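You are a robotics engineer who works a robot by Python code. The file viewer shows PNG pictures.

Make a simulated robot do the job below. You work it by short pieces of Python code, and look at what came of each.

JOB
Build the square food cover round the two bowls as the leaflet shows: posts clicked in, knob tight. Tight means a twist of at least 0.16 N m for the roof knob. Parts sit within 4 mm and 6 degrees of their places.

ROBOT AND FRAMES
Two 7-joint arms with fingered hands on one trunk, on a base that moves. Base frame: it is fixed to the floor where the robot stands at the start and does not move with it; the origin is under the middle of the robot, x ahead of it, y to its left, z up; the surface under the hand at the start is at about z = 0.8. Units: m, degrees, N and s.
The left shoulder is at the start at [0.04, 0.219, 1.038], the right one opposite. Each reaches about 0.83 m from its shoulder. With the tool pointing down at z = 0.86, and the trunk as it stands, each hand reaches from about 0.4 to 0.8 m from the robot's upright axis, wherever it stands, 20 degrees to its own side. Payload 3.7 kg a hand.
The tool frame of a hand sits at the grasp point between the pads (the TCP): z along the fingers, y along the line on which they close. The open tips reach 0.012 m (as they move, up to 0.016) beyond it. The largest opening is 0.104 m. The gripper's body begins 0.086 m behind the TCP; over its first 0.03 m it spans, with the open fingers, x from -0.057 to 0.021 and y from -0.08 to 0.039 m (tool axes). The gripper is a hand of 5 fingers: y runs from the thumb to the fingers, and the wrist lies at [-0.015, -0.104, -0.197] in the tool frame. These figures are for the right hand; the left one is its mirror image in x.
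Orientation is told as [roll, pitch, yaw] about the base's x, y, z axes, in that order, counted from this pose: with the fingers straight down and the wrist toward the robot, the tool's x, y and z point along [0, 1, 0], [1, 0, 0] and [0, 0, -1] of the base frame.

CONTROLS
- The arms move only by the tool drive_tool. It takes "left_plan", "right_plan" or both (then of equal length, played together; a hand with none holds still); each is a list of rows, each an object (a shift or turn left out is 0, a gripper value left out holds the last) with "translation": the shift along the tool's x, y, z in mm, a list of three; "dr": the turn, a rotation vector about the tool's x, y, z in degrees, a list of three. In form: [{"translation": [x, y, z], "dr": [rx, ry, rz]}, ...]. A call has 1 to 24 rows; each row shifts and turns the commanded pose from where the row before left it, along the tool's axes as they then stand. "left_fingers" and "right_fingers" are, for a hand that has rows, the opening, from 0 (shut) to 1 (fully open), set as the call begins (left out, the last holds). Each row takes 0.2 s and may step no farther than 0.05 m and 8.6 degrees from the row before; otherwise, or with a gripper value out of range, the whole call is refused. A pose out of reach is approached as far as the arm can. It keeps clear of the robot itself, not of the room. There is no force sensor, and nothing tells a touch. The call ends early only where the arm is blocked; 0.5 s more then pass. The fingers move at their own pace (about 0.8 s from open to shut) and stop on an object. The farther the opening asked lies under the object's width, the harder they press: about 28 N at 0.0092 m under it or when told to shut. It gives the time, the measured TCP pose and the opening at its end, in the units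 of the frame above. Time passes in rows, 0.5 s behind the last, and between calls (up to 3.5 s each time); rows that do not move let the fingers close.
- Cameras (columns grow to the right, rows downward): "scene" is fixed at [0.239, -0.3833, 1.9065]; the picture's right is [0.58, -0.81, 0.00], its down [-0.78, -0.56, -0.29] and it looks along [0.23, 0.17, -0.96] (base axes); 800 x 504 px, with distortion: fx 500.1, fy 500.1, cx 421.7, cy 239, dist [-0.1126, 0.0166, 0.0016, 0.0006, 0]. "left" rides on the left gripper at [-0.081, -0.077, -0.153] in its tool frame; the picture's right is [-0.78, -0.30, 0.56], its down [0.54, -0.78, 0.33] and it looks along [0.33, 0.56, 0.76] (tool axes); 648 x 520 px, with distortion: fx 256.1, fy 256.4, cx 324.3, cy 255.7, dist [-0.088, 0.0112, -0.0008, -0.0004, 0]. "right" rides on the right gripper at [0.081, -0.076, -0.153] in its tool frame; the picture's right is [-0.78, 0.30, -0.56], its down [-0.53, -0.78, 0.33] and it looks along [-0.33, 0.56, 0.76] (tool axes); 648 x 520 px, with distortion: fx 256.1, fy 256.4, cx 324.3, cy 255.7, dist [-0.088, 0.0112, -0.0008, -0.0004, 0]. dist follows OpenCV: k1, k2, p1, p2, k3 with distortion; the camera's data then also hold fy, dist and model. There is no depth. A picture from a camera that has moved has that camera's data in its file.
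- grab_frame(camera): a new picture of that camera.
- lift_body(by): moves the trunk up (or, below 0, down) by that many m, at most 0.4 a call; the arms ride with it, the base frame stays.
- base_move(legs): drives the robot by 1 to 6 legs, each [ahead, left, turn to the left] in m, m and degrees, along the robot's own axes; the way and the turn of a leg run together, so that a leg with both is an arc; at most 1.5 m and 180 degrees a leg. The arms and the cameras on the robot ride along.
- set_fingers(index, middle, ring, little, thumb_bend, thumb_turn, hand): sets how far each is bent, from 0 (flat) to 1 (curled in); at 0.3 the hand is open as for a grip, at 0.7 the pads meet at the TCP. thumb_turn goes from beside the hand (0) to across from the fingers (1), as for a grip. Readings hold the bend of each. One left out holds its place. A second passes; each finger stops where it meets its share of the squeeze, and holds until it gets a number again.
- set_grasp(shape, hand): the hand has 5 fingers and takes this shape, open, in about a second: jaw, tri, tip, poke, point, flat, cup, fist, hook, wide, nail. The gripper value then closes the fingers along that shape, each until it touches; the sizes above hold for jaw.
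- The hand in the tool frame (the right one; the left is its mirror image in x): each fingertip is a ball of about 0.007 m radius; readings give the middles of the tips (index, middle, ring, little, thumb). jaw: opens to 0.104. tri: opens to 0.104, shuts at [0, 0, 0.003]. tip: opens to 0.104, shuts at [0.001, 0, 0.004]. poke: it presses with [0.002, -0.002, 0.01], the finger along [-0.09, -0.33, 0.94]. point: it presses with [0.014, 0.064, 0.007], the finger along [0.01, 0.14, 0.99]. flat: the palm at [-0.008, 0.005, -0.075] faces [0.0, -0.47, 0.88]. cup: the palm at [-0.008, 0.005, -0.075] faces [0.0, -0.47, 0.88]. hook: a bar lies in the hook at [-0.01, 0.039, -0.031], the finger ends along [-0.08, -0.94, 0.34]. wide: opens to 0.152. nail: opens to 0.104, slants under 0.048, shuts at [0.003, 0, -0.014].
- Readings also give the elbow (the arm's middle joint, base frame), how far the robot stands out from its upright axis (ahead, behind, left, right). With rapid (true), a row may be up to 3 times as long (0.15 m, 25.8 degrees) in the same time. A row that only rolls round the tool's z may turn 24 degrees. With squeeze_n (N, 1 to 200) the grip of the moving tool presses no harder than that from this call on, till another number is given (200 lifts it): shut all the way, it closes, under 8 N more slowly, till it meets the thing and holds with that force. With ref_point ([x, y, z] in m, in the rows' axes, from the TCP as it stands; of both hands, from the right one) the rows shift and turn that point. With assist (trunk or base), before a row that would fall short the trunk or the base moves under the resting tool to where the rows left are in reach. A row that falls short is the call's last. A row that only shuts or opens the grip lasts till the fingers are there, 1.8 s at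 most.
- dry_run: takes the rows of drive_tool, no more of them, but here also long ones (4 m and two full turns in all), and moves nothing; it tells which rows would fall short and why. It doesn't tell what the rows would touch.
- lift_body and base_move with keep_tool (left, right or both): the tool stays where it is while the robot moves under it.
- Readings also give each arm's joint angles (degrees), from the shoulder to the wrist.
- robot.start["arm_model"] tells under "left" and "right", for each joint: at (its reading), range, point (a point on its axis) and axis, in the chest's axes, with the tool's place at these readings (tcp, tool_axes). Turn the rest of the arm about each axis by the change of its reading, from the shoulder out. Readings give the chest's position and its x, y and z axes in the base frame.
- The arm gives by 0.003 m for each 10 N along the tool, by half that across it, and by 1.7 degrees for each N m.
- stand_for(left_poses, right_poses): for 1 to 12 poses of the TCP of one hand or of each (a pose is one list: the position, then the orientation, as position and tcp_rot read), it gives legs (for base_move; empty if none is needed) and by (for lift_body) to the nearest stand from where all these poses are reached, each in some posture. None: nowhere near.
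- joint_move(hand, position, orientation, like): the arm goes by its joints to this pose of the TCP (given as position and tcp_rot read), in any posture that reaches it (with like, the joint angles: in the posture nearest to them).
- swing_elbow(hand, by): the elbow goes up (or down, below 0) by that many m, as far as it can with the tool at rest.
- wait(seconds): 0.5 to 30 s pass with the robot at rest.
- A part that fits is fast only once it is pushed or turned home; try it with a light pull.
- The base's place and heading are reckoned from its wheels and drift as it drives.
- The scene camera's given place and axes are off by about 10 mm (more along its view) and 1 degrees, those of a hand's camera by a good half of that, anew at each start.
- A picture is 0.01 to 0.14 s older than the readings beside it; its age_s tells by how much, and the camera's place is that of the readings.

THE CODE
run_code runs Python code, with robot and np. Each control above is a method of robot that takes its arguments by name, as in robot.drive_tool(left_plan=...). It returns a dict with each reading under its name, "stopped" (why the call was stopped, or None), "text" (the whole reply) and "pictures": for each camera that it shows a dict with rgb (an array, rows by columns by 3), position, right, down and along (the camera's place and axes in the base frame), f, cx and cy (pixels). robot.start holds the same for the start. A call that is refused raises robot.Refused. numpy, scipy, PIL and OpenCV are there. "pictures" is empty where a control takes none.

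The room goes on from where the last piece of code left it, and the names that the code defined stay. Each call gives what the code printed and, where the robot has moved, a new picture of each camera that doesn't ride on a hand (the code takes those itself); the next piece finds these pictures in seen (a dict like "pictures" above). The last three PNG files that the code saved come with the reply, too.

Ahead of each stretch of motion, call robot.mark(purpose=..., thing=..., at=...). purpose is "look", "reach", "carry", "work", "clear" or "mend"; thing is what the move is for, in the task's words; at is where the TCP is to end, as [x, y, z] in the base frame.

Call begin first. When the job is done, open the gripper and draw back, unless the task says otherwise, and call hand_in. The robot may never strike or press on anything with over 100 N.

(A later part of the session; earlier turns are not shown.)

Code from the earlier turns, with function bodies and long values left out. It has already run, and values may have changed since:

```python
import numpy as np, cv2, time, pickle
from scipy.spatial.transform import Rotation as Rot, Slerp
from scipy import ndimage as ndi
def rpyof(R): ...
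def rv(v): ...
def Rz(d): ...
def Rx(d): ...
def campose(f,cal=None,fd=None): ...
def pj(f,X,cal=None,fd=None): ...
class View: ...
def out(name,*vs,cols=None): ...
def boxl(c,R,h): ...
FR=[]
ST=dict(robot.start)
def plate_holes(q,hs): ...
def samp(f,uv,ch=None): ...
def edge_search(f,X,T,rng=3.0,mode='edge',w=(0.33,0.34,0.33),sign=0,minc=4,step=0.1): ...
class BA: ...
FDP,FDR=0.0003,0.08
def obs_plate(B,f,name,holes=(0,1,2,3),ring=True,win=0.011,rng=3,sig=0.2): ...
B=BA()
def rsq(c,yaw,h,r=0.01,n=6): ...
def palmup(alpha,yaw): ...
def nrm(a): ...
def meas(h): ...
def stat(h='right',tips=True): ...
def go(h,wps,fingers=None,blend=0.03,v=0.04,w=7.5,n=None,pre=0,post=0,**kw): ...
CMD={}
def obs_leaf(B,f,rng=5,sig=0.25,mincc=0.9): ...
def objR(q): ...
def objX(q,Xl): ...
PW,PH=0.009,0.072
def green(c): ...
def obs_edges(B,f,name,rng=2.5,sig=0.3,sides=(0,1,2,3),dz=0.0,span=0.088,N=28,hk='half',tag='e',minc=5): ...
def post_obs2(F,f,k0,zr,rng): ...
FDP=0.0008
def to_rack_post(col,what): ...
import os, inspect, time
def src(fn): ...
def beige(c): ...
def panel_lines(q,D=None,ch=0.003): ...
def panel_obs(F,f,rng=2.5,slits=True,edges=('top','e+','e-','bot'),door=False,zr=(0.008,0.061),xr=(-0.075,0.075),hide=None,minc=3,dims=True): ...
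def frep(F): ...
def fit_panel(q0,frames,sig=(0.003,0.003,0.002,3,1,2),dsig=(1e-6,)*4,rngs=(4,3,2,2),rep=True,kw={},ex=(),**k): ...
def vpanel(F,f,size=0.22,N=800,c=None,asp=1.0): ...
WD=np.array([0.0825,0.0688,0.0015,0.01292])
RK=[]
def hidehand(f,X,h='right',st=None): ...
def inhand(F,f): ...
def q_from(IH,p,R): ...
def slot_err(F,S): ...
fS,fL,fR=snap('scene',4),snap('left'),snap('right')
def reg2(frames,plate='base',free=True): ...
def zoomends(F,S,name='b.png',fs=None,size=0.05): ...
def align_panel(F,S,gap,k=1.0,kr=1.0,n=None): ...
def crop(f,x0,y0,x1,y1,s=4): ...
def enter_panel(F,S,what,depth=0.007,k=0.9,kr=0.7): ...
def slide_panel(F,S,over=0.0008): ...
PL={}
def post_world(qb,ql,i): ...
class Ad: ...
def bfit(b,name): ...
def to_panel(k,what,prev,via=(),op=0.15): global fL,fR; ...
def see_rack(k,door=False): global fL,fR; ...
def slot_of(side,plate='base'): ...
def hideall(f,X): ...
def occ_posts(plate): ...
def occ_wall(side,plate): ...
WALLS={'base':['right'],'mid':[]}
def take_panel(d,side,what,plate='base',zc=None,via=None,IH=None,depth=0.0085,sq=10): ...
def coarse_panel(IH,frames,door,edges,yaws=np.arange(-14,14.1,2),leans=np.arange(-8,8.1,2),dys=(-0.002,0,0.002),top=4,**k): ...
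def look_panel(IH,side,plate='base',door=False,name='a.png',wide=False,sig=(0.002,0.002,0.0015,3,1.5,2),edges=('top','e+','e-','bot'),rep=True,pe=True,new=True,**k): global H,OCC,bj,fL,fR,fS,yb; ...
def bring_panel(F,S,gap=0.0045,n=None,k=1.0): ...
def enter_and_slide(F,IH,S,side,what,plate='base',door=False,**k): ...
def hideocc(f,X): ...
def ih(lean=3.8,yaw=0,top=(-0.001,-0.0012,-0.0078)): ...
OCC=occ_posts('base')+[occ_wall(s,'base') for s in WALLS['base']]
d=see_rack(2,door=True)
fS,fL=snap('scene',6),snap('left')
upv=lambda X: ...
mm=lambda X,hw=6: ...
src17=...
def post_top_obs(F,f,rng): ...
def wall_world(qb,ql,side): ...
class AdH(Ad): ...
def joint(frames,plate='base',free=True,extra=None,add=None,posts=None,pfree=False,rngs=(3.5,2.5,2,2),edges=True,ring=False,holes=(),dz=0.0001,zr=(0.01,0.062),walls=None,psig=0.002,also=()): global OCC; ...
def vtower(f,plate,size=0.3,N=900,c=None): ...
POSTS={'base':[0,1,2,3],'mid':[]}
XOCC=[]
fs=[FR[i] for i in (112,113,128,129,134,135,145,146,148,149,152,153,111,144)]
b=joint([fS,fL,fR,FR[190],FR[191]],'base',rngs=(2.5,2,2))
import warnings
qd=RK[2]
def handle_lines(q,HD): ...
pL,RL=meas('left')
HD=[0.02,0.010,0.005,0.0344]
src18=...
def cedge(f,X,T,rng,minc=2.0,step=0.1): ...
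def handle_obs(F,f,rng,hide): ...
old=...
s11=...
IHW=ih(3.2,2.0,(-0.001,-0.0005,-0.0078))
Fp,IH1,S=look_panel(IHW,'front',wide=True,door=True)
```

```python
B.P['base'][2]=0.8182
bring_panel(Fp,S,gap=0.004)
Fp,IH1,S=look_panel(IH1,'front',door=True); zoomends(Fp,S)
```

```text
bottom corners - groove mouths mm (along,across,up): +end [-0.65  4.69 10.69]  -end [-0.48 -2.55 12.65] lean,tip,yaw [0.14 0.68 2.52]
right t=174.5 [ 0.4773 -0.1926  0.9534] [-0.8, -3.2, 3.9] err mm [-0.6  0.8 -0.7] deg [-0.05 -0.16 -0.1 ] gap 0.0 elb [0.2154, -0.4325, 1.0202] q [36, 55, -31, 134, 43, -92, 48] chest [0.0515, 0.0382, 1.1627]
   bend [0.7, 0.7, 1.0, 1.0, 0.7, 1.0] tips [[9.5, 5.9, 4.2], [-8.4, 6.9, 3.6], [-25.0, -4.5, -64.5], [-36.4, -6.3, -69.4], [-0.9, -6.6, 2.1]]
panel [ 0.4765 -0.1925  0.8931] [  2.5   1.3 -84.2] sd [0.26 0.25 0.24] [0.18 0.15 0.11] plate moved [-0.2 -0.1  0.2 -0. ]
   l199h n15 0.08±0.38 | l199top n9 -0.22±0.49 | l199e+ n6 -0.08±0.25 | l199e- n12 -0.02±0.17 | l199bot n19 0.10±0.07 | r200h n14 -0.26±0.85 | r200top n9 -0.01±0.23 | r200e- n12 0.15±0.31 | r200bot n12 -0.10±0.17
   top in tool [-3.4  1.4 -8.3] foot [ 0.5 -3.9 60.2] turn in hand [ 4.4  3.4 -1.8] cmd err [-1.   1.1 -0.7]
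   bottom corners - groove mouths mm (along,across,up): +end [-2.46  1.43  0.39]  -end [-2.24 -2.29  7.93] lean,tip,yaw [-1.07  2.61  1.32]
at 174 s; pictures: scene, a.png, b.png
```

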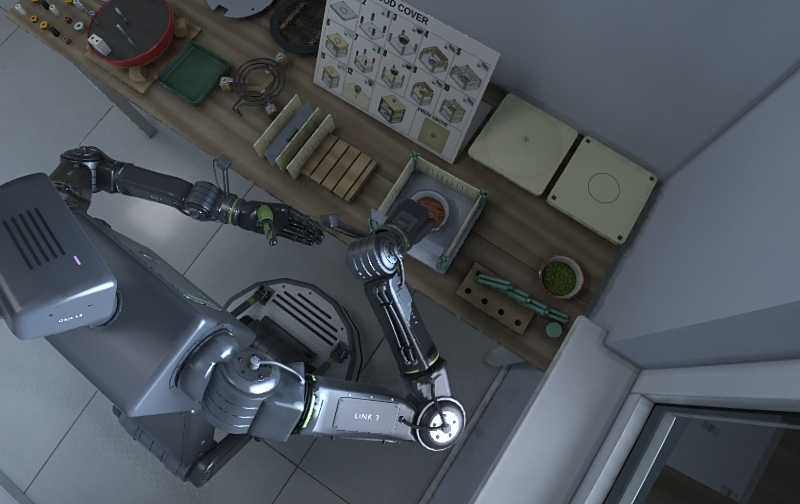

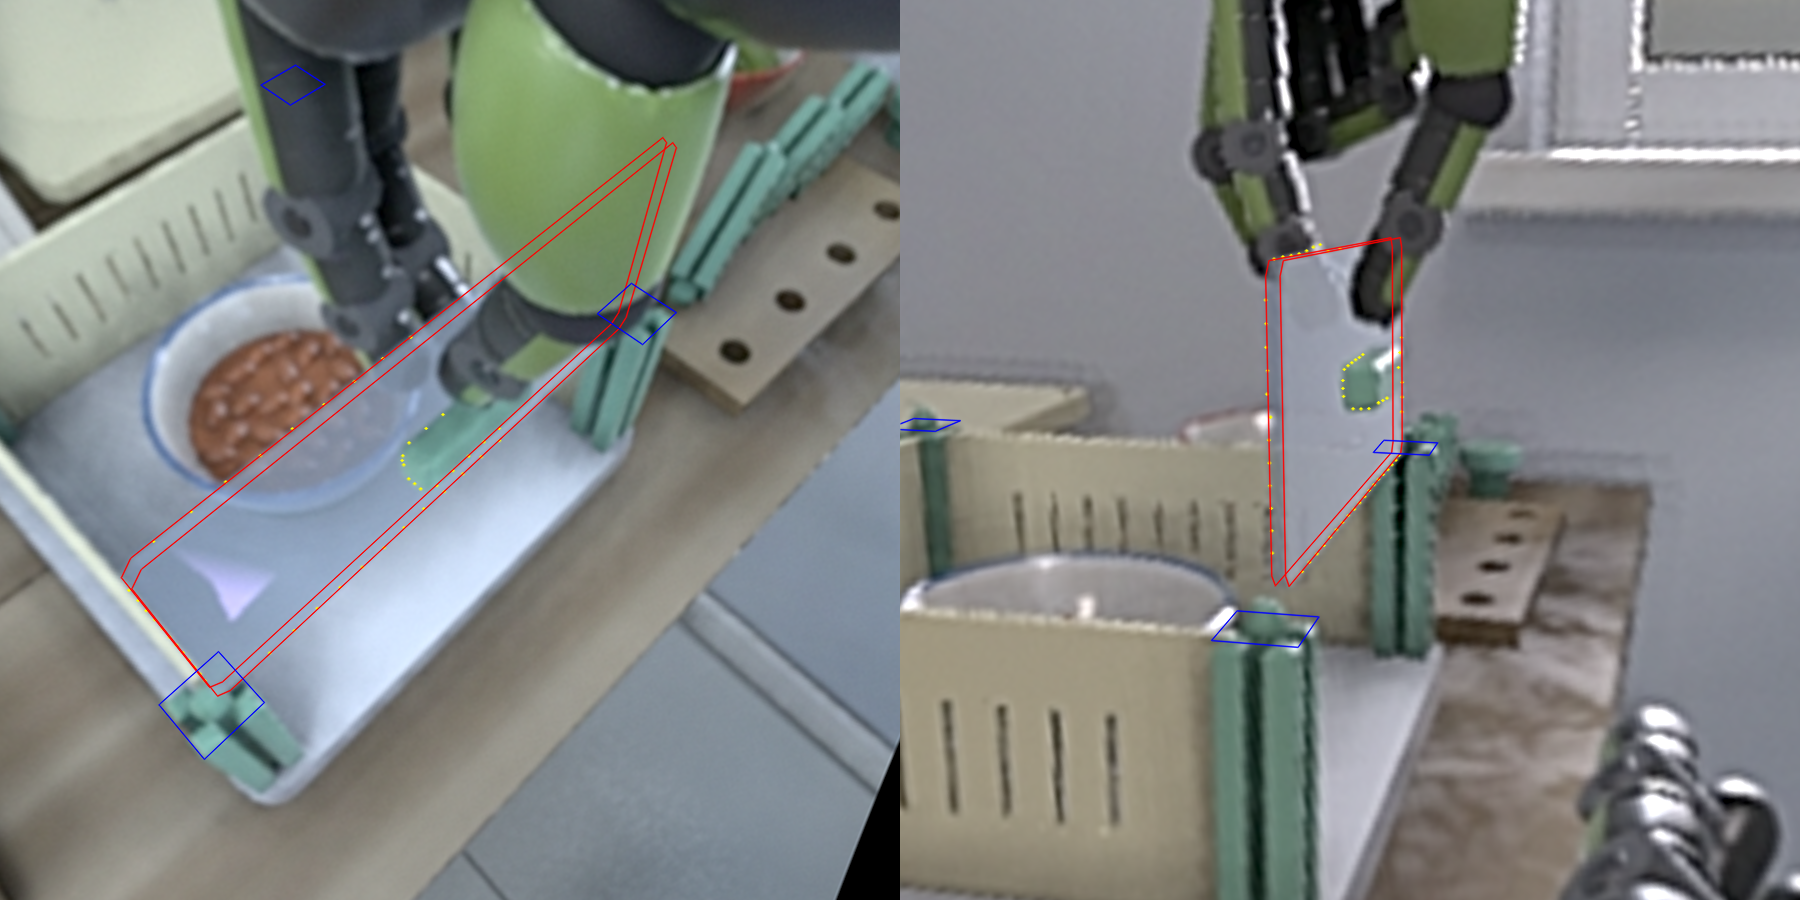

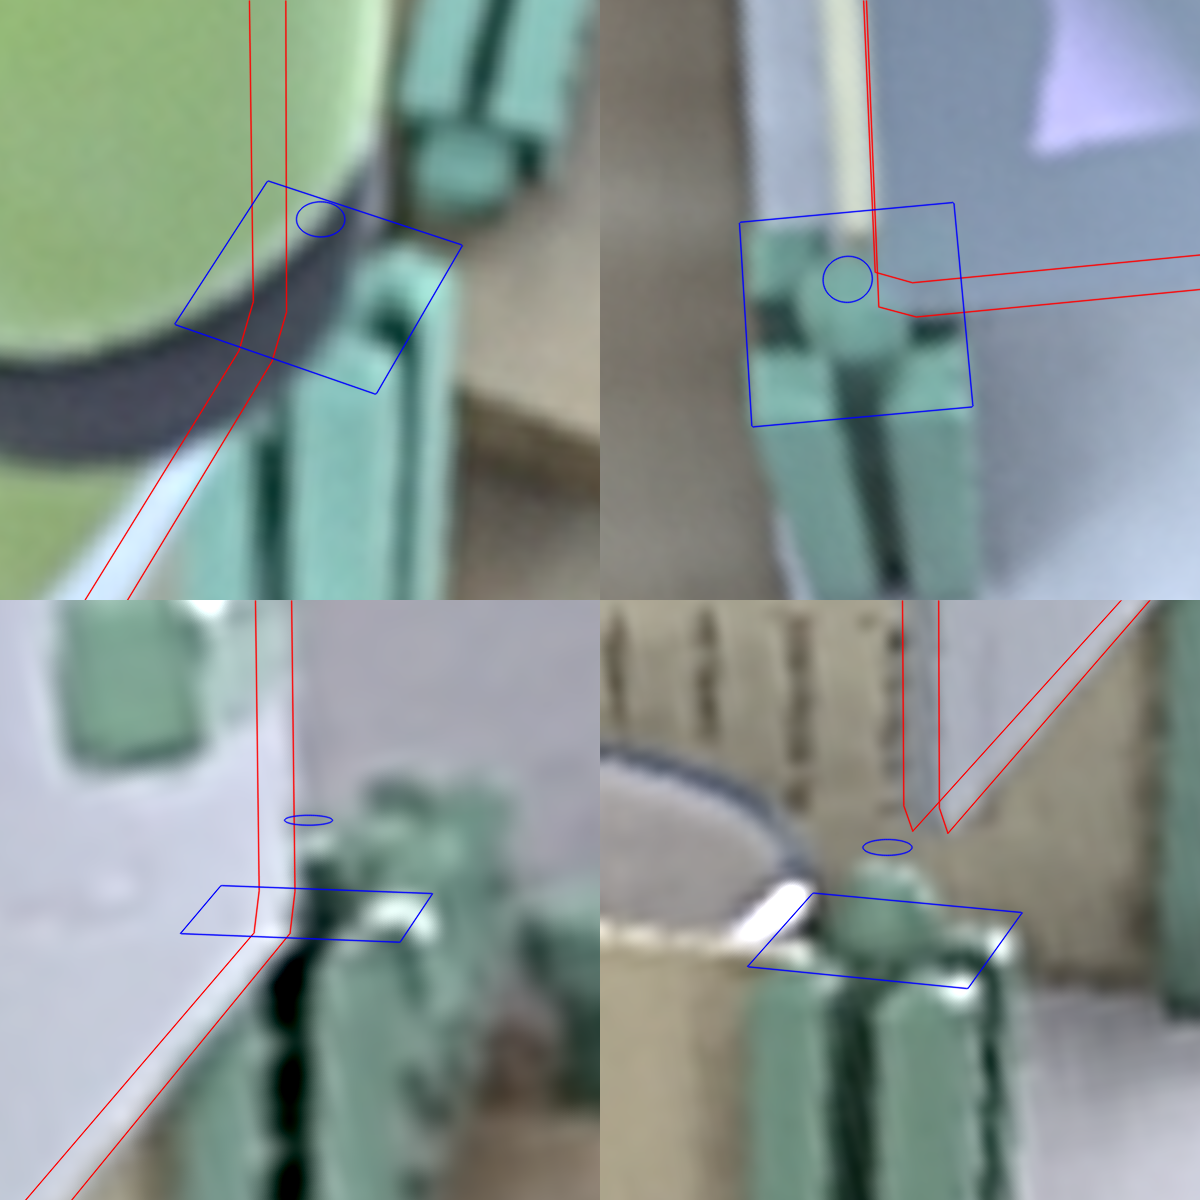

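```python
B.P['base'][2]=0.8182
p1,R1=align_panel(Fp,S,0.0035,k=1.0,kr=0.9)
print(p1-CMD['right'][0],rpyof(R1))
go('right',[(p1,R1)],n=3); stat()
Fp,IH1,S=look_panel(IH1,'front',door=True); zoomends(Fp,S)
```

```text
[-0.0006  0.0001 -0.0007] [-3.0712 -4.0507  2.9516]
right t=175.3 [ 0.4762 -0.1924  0.9534] [-3.1, -4.0, 3.3] err mm [-1.1  0.9 -0. ] deg [-0.03  0.05  0.35] gap 0.0 elb [0.2234, -0.4324, 1.019] q [38, 54, -33, 135, 40, -94, 49] chest [0.0515, 0.0383, 1.1627]
   bend [0.7, 0.7, 1.0, 1.0, 0.7, 1.0] tips [[9.5, 5.9, 4.2], [-8.4, 6.9, 3.6], [-25.0, -4.5, -64.5], [-36.4, -6.3, -69.4], [-0.9, -6.6, 2.1]]
panel [ 0.4764 -0.1924  0.8933] [  0.11   0.35 -85.13] sd [0.28 0.26 0.26] [0.2  0.15 0.12] plate moved [ 0.5 -0.   0.2  0.1]
   l202h n14 0.35±0.47 | l202top n9 -0.09±0.09 | l202e+ n6 -0.14±0.48 | l202e- n12 -0.00±0.29 | l202bot n18 0.04±0.11 | r203h n11 0.81±0.63 | r203top n9 -0.01±0.15 | r203e- n11 -0.10±0.35 | r203bot n13 -0.08±0.18
   top in tool [-1.4  2.2 -9.5] foot [ 2.4 -3.2 59. ] turn in hand [ 4.5  3.2 -1.8] cmd err [-2.1  1.6 -1. ]
   bottom corners - groove mouths mm (along,across,up): +end [-2.73 -0.7   4.16]  -end [-2.73 -1.43  4.55] lean,tip,yaw [-0.34  0.14  0.25]
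at 175 s; pictures: scene, a.png, b.png
```

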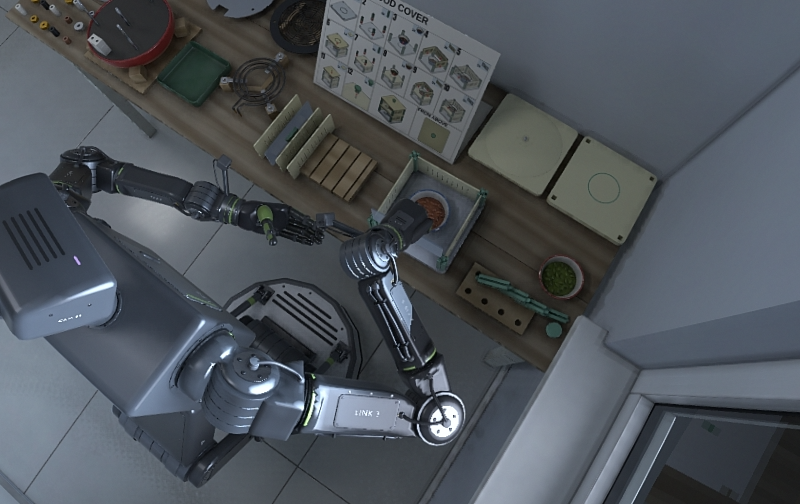

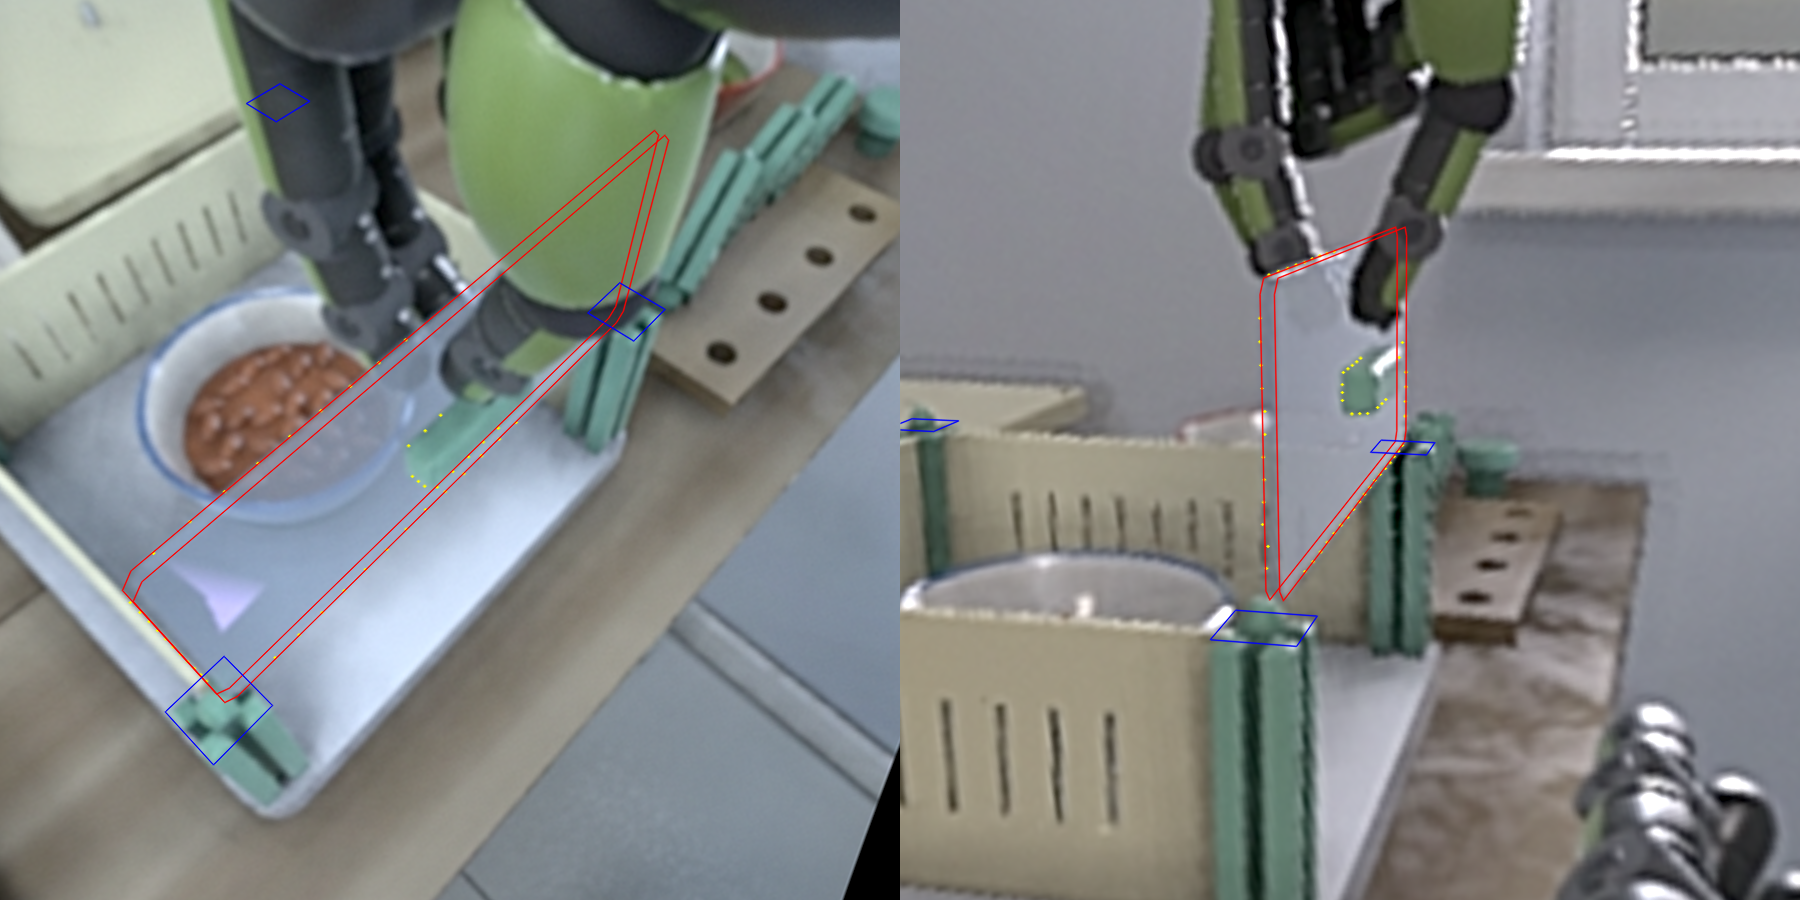

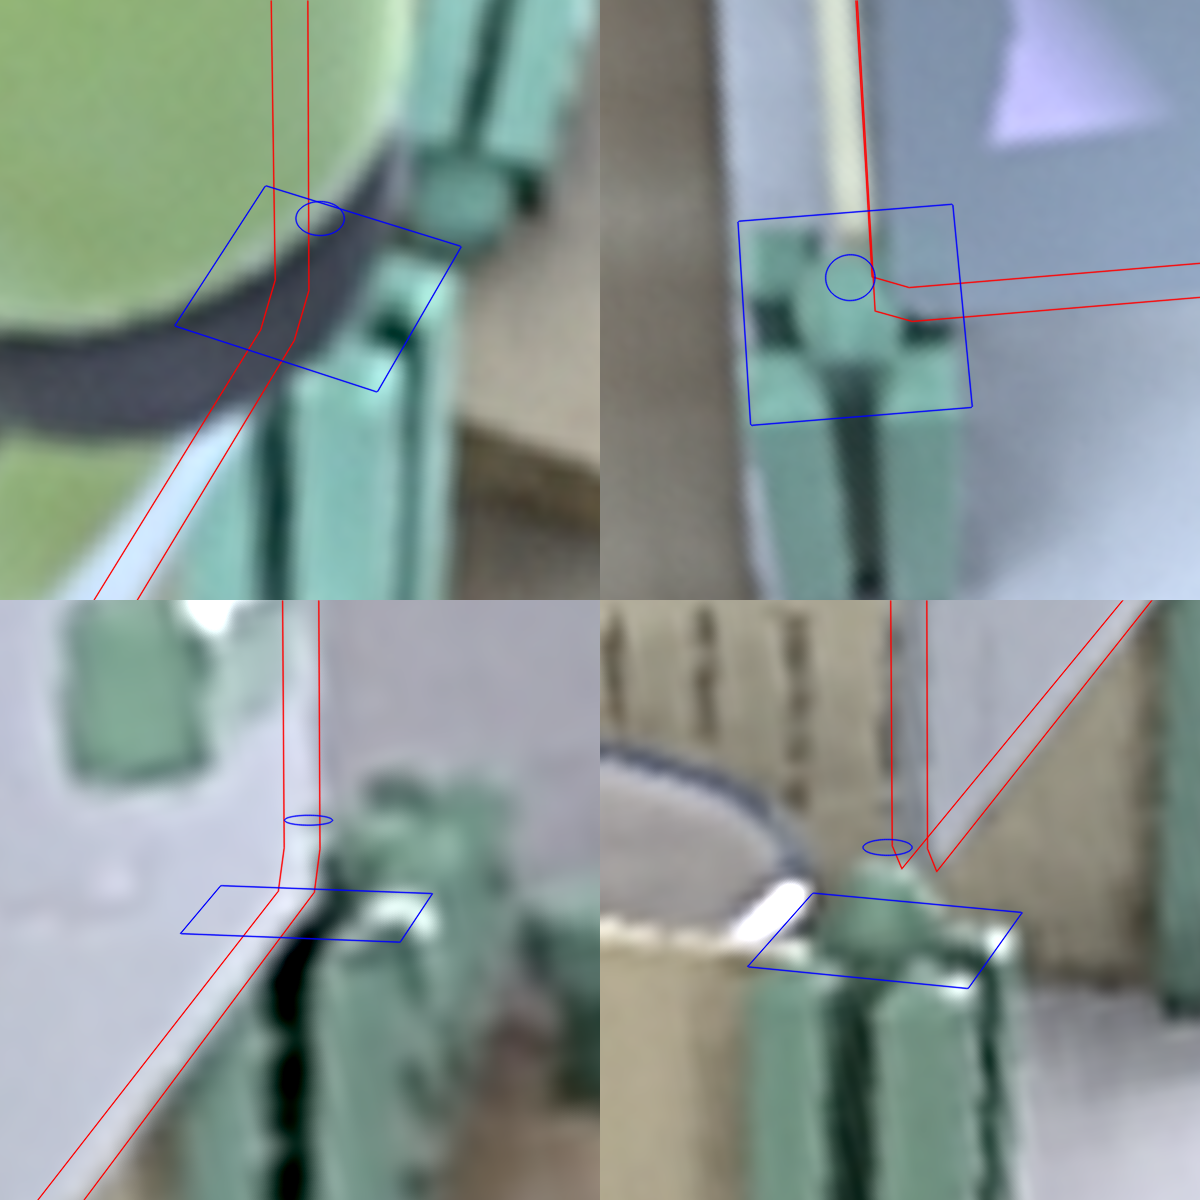

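```python
vs=[]
c=S[:3]+Rz(S[3])@[-0.078,0,PH+0.025]
v=View(fR,c,0.07,800,up=(1,0,0),sharp=0.5); raw=v.raw
bl=raw[...,2]-raw[...,0]; im=np.clip((bl-np.percentile(bl,2))/(np.percentile(bl,90)-np.percentile(bl,2))*255,0,255).astype(np.uint8)
a0=v.a.copy(); v.a=np.dstack([im]*3).copy(); v.lines(panel_lines(Fp.q))
v2=View(fR,objX(Fp.q,[0,-0.005,0.0344]),0.06,800,up=(1,0,0),sharp=0.5).lines(handle_lines(Fp.q,HD))
out('a.png',a0,v,v2)
```

```text
at 175 s; pictures: none, as the robot has not moved
```

```python
out('a.png',a0,v,v2,cols=2)
```

```text
at 175 s; pictures: a.png
```

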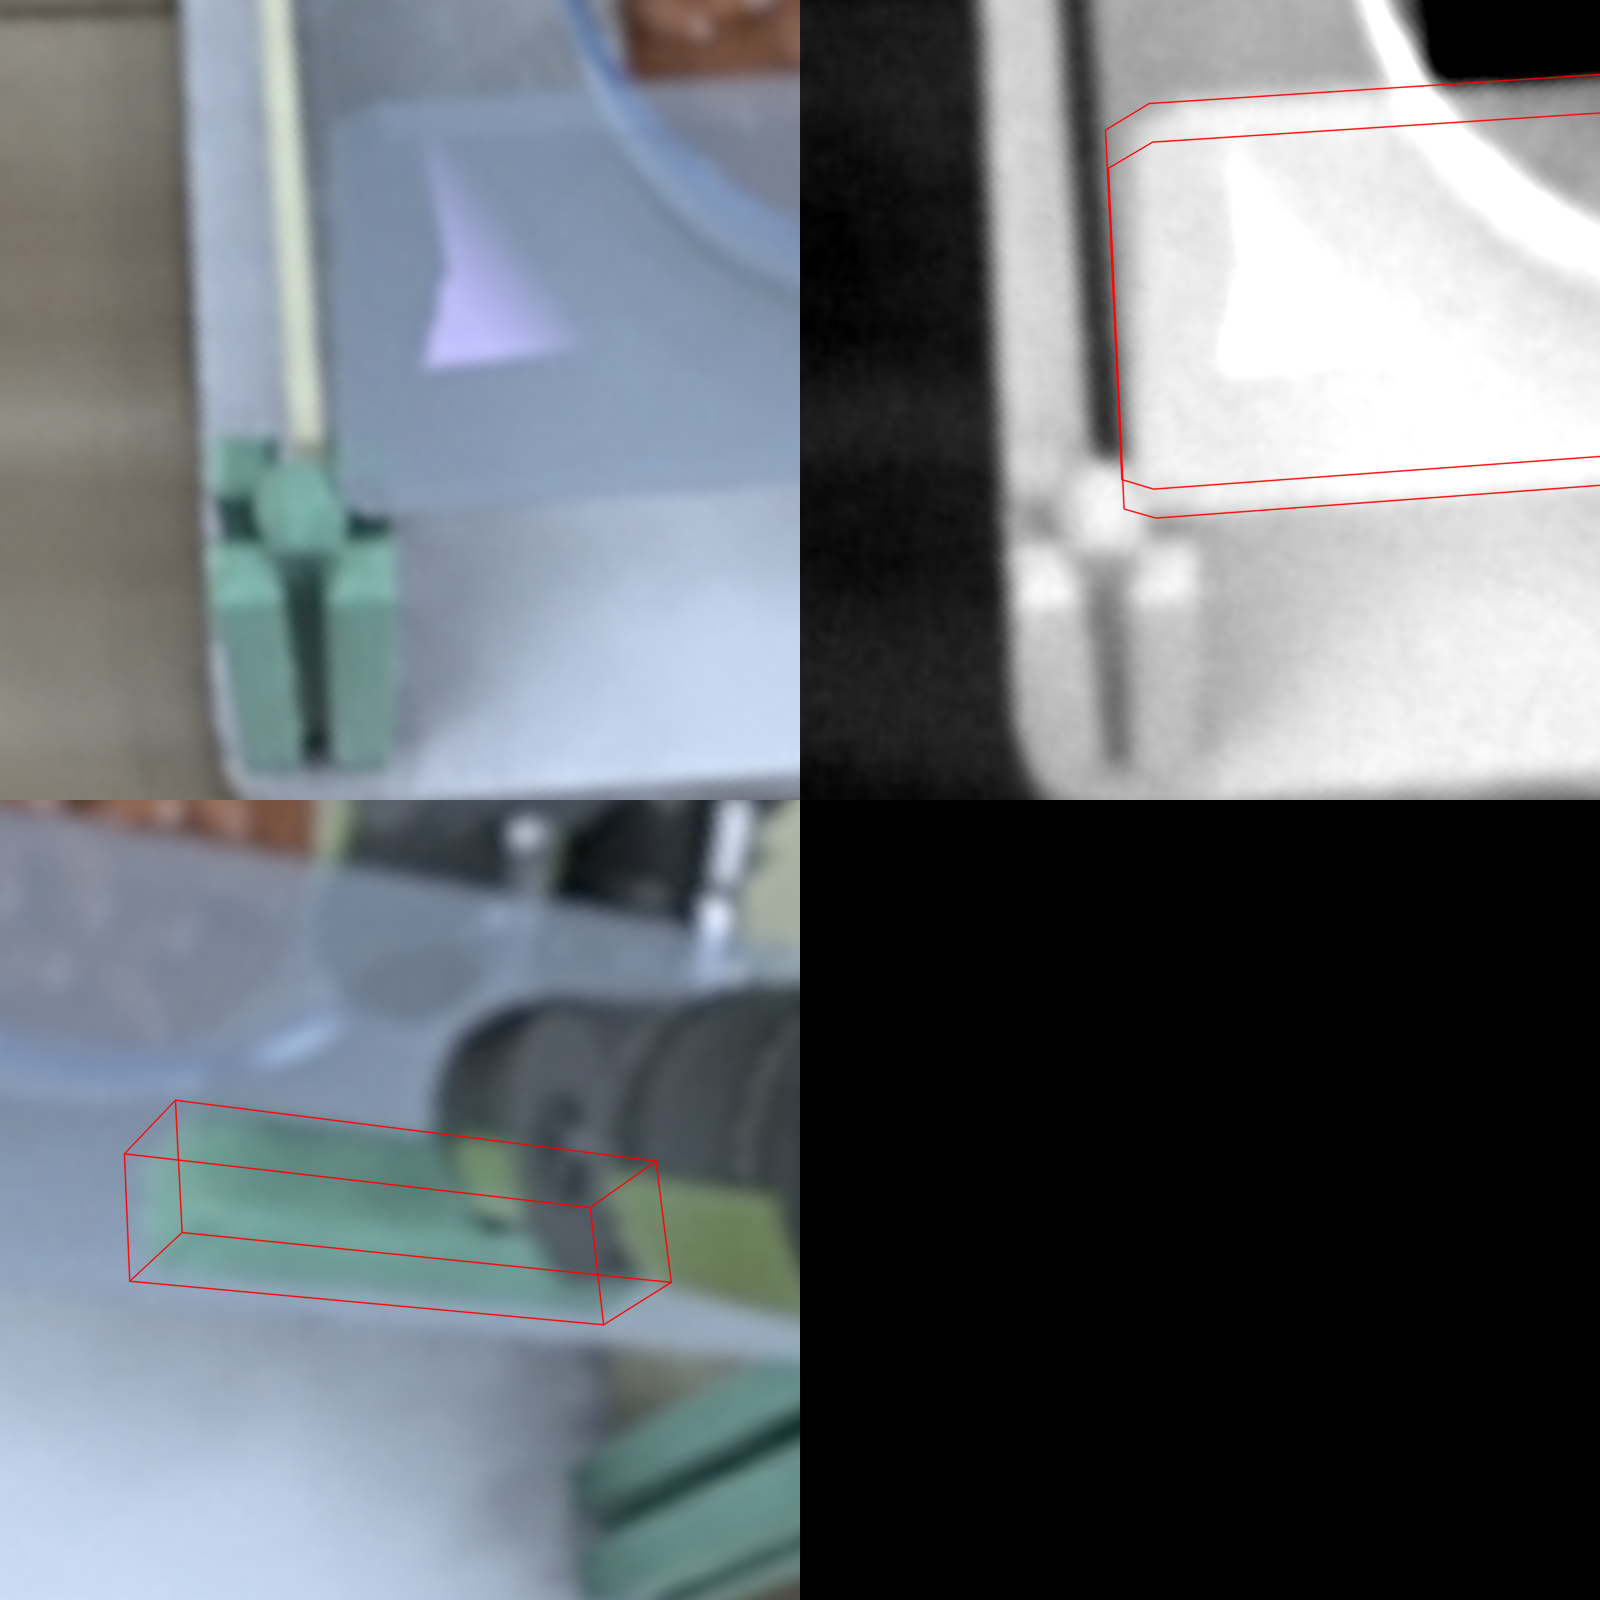

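```python
B.P['base'][2]=0.8182
Fp.q[:3]+=objR(Fp.q)[:,0]*0.0018; slot_err(Fp,S); IH1=inhand(Fp,fR)
enter_panel(Fp,S,'clear door',depth=0.008,k=0.95)
Fp,IH2,S=look_panel(IH1,'front',door=True,zr=(0.014,0.061),edges=('top','bot','e+')); zoomends(Fp,S)
```

```text
bottom corners - groove mouths mm (along,across,up): +end [-0.93 -0.69  4.15]  -end [-0.93 -1.42  4.55] lean,tip,yaw [-0.34  0.14  0.25]
right t=176.4 [ 0.4789 -0.1945  0.9406] [-3.4, -4.2, 2.7] err mm [ 0.8 -0.5 -0.5] deg [-0.24  0.08 -0.1 ] gap 0.0 elb [0.2182, -0.4317, 1.0134] q [36, 54, -34, 135, 37, -93, 50] chest [0.0516, 0.0383, 1.1627]
panel [ 0.4781 -0.1936  0.8793] [  1.1    0.38 -85.67] sd [0.33 0.42 0.42] [0.46 0.18 0.29] plate moved [ 0.1 -0.   0.2 -0.1]
   l205h n13 0.11±0.45 | l205top n7 0.01±0.17 | l205bot n14 -0.08±0.07 | r206h n14 -0.17±0.74 | r206top n9 -0.19±0.22 | r206bot n13 0.02±0.15
   top in tool [-2.8 -0.5 -8.1] foot [ 2.7 -6.2 60.2] turn in hand [ 4.7  4.6 -1.9] cmd err [ 1.5  1.5 -1.2]
   bottom corners - groove mouths mm (along,across,up): +end [ -1.41   0.14 -11.22]  -end [-1.38  0.84 -7.98] lean,tip,yaw [-0.29  1.13 -0.24]
at 176 s; pictures: scene, a.png, b.png
```

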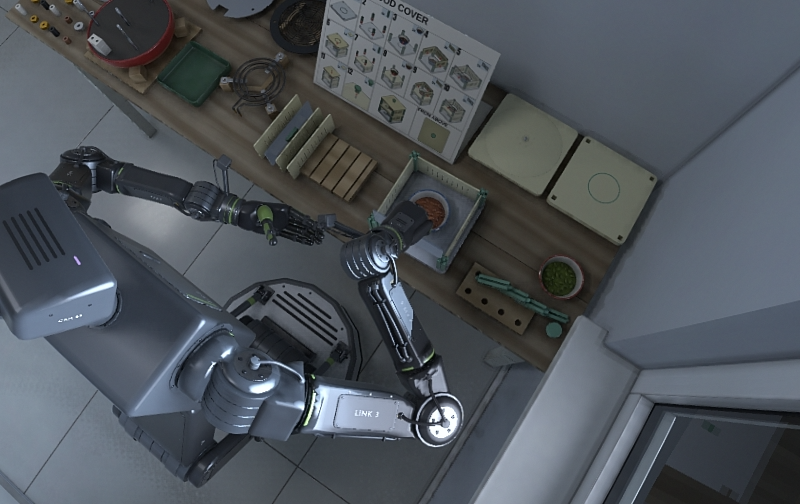

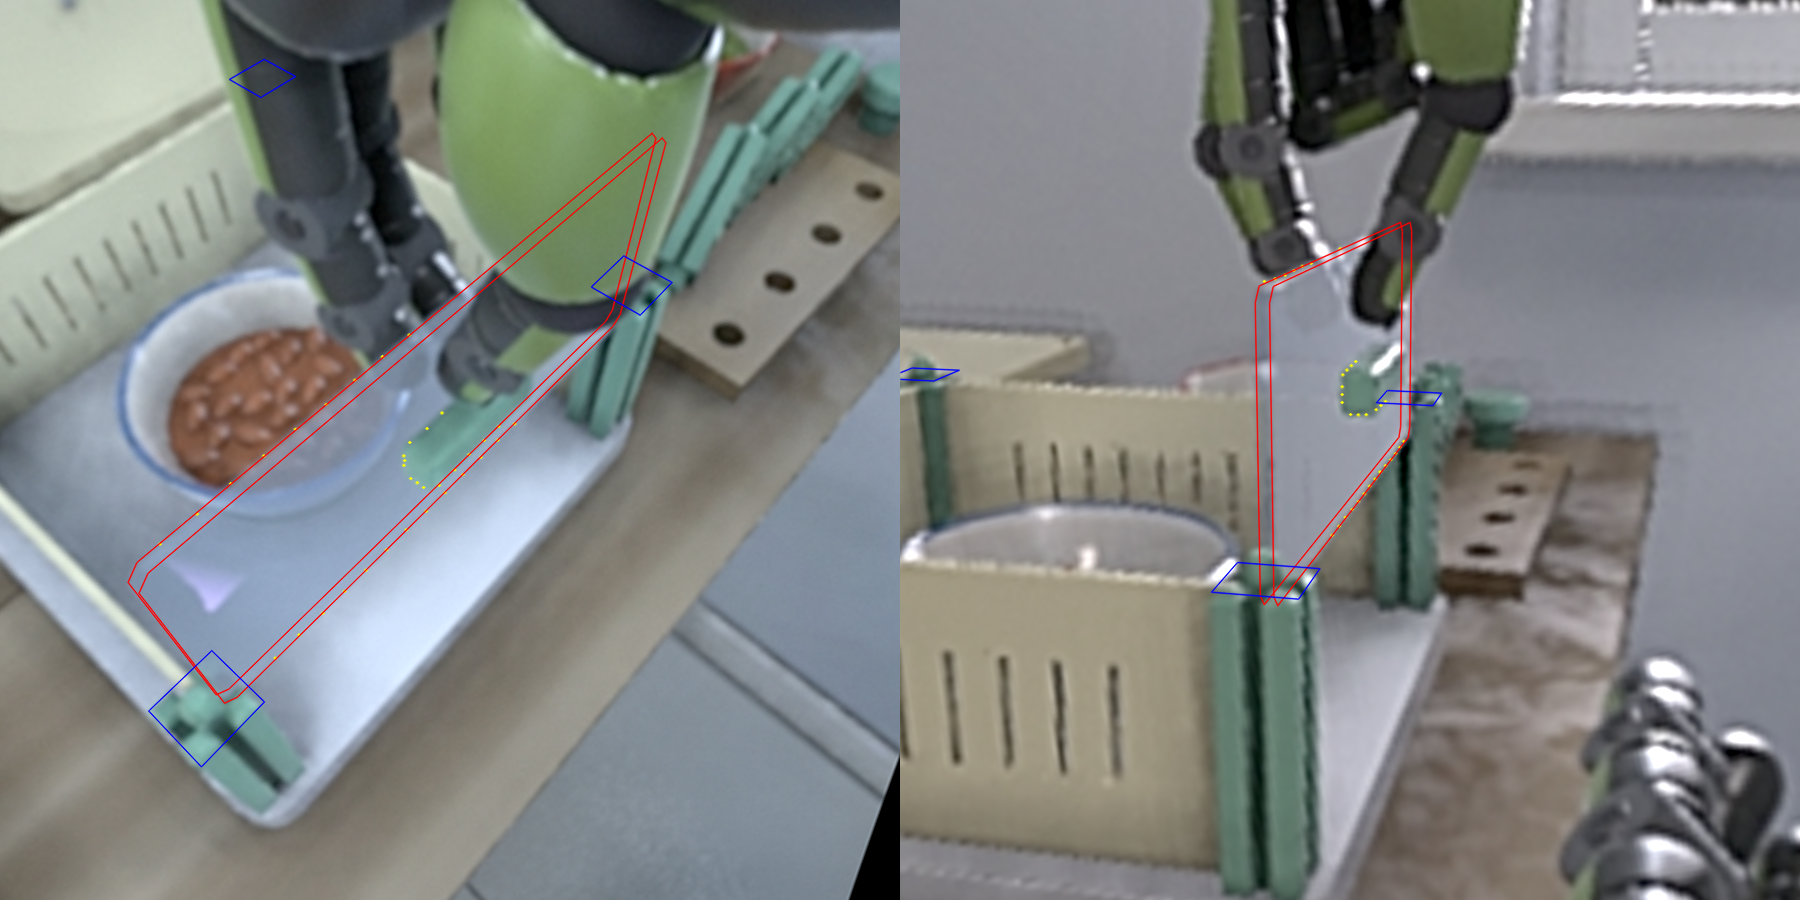

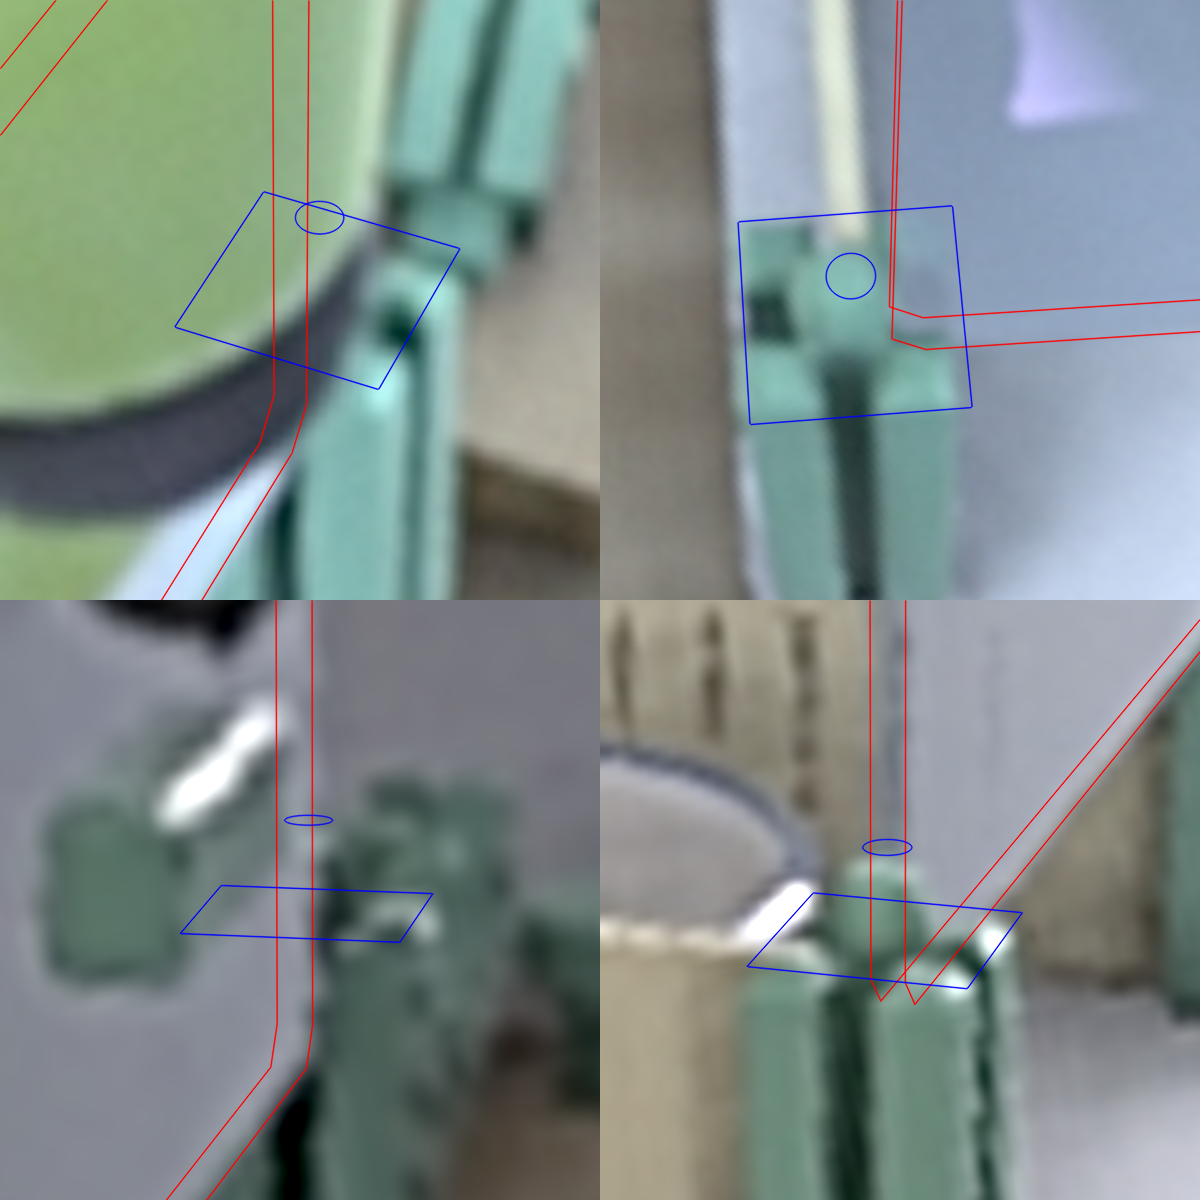

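```python
B.P['base'][2]=0.8182
p0,Rc_=CMD['right']; ax=Rz(S[3])[:,1]; Q=rv(ax*np.radians(-0.6)); c=Fp.q[:3]
p1=c+Q@(p0-c); R1=Q@Rc_; dz=Fp.q[2]-S[2]+0.0008
go('right',[(p1-[0,0,0.012],R1,0.01),(p1-[0,0,dz-0.006],R1,0.013),(p1-[0,0,dz],R1,0.006)],blend=0); stat()
Fp,IH2,S=look_panel(IH2,'front',door=True,edges=('top','bot'))
```

```text
right t=178.1 [ 0.4776 -0.1915  0.8793] [-3.8, -4.5, 2.7] err mm [-0.5  1.9 -0.1] deg [-0.03 -0.19 -0.13] gap 0.0 elb [0.1939, -0.4299, 0.9938] q [27, 54, -38, 132, 27, -84, 51] chest [0.0514, 0.0383, 1.1627]
   bend [0.7, 0.7, 1.0, 1.0, 0.7, 1.0] tips [[9.5, 5.9, 4.2], [-8.4, 7.1, 4.4], [-25.0, -4.5, -64.5], [-36.4, -6.3, -69.4], [-0.3, -7.2, 3.2]]
panel [ 0.478  -0.1917  0.8175] [  2.31   0.4  -84.65] sd [0.41 0.88 0.62] [1.27 0.2  0.66] plate moved [-0.2  0.4  0.1 -0.2]
   l208h n10 -0.14±0.43 | l208top n5 -0.12±0.60 | l208bot n9 1.08±0.92 | r209h n14 -0.26±0.73 | r209top n7 -0.03±0.21 | r209bot n8 -0.13±0.49
   top in tool [-4.   2.8 -6.7] foot [ 3.3 -2.9 61.4] turn in hand [ 4.6  6.2 -2.9] cmd err [-2.1  2.4 -0.3]
   bottom corners - groove mouths mm (along,across,up): +end [ -2.72   1.97 -74.66]  -end [ -2.56  -0.72 -67.92] lean,tip,yaw [-0.2   2.34  0.94]
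at 178 s; pictures: scene, a.png
```

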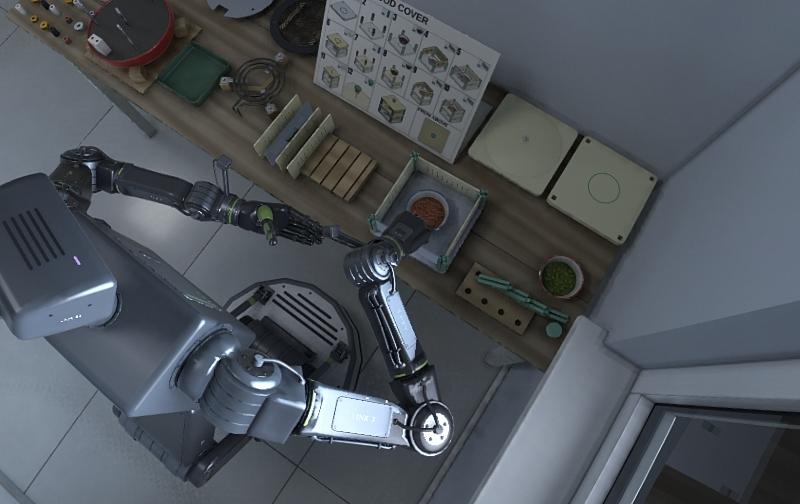

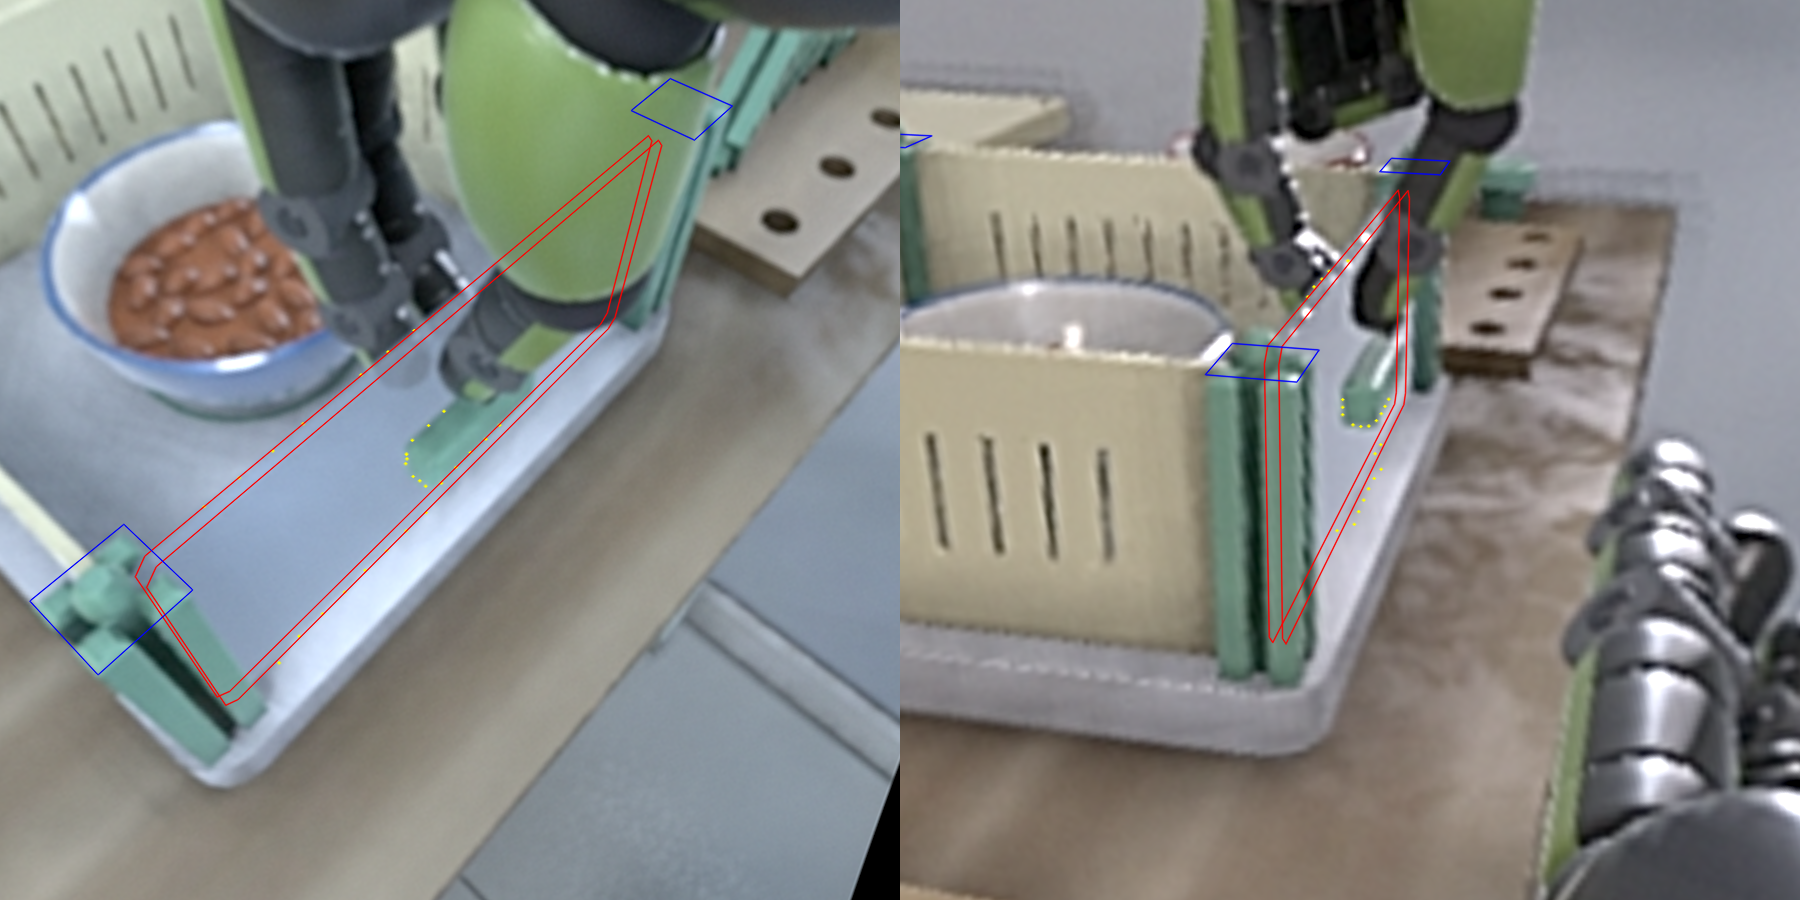

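```python
B.P['base'][2]=0.8182
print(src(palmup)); print(B.P['mid'],B.P.get('roof'),[k for k in B.P if not k.startswith(('fd','lp'))])
cand=[]
for f in FR:
    if f['cam']=='right':
        X=np.array([0.755,-0.485,0.81]); u=pj(f,X)[0]; pos=campose(f)[0]
        if 5<u[0]<643 and 5<u[1]<515 and not hidehand(f,X[None])[0]: d_=pos-X; cand.append((round(np.degrees(np.arcsin(d_[2]/np.linalg.norm(d_))),1),f['id'],round(float(np.linalg.norm(d_)),2)))
print(sorted(cand))
out('a.png',*[View(FR[i],[0.76,-0.40,0.815],0.45,1900,asp=0.25,sharp=0.7,gain=2.2) for i in (94,79,63,113)],cols=1)
```

```text
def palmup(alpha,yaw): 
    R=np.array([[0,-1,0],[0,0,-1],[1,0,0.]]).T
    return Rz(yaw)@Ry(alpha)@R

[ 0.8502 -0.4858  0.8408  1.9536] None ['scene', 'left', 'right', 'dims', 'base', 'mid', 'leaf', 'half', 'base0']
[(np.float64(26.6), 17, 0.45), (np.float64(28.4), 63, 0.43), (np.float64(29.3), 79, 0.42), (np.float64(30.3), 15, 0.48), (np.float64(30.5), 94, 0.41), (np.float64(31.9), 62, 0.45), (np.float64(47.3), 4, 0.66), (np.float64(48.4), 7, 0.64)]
at 178 s; pictures: a.png
```

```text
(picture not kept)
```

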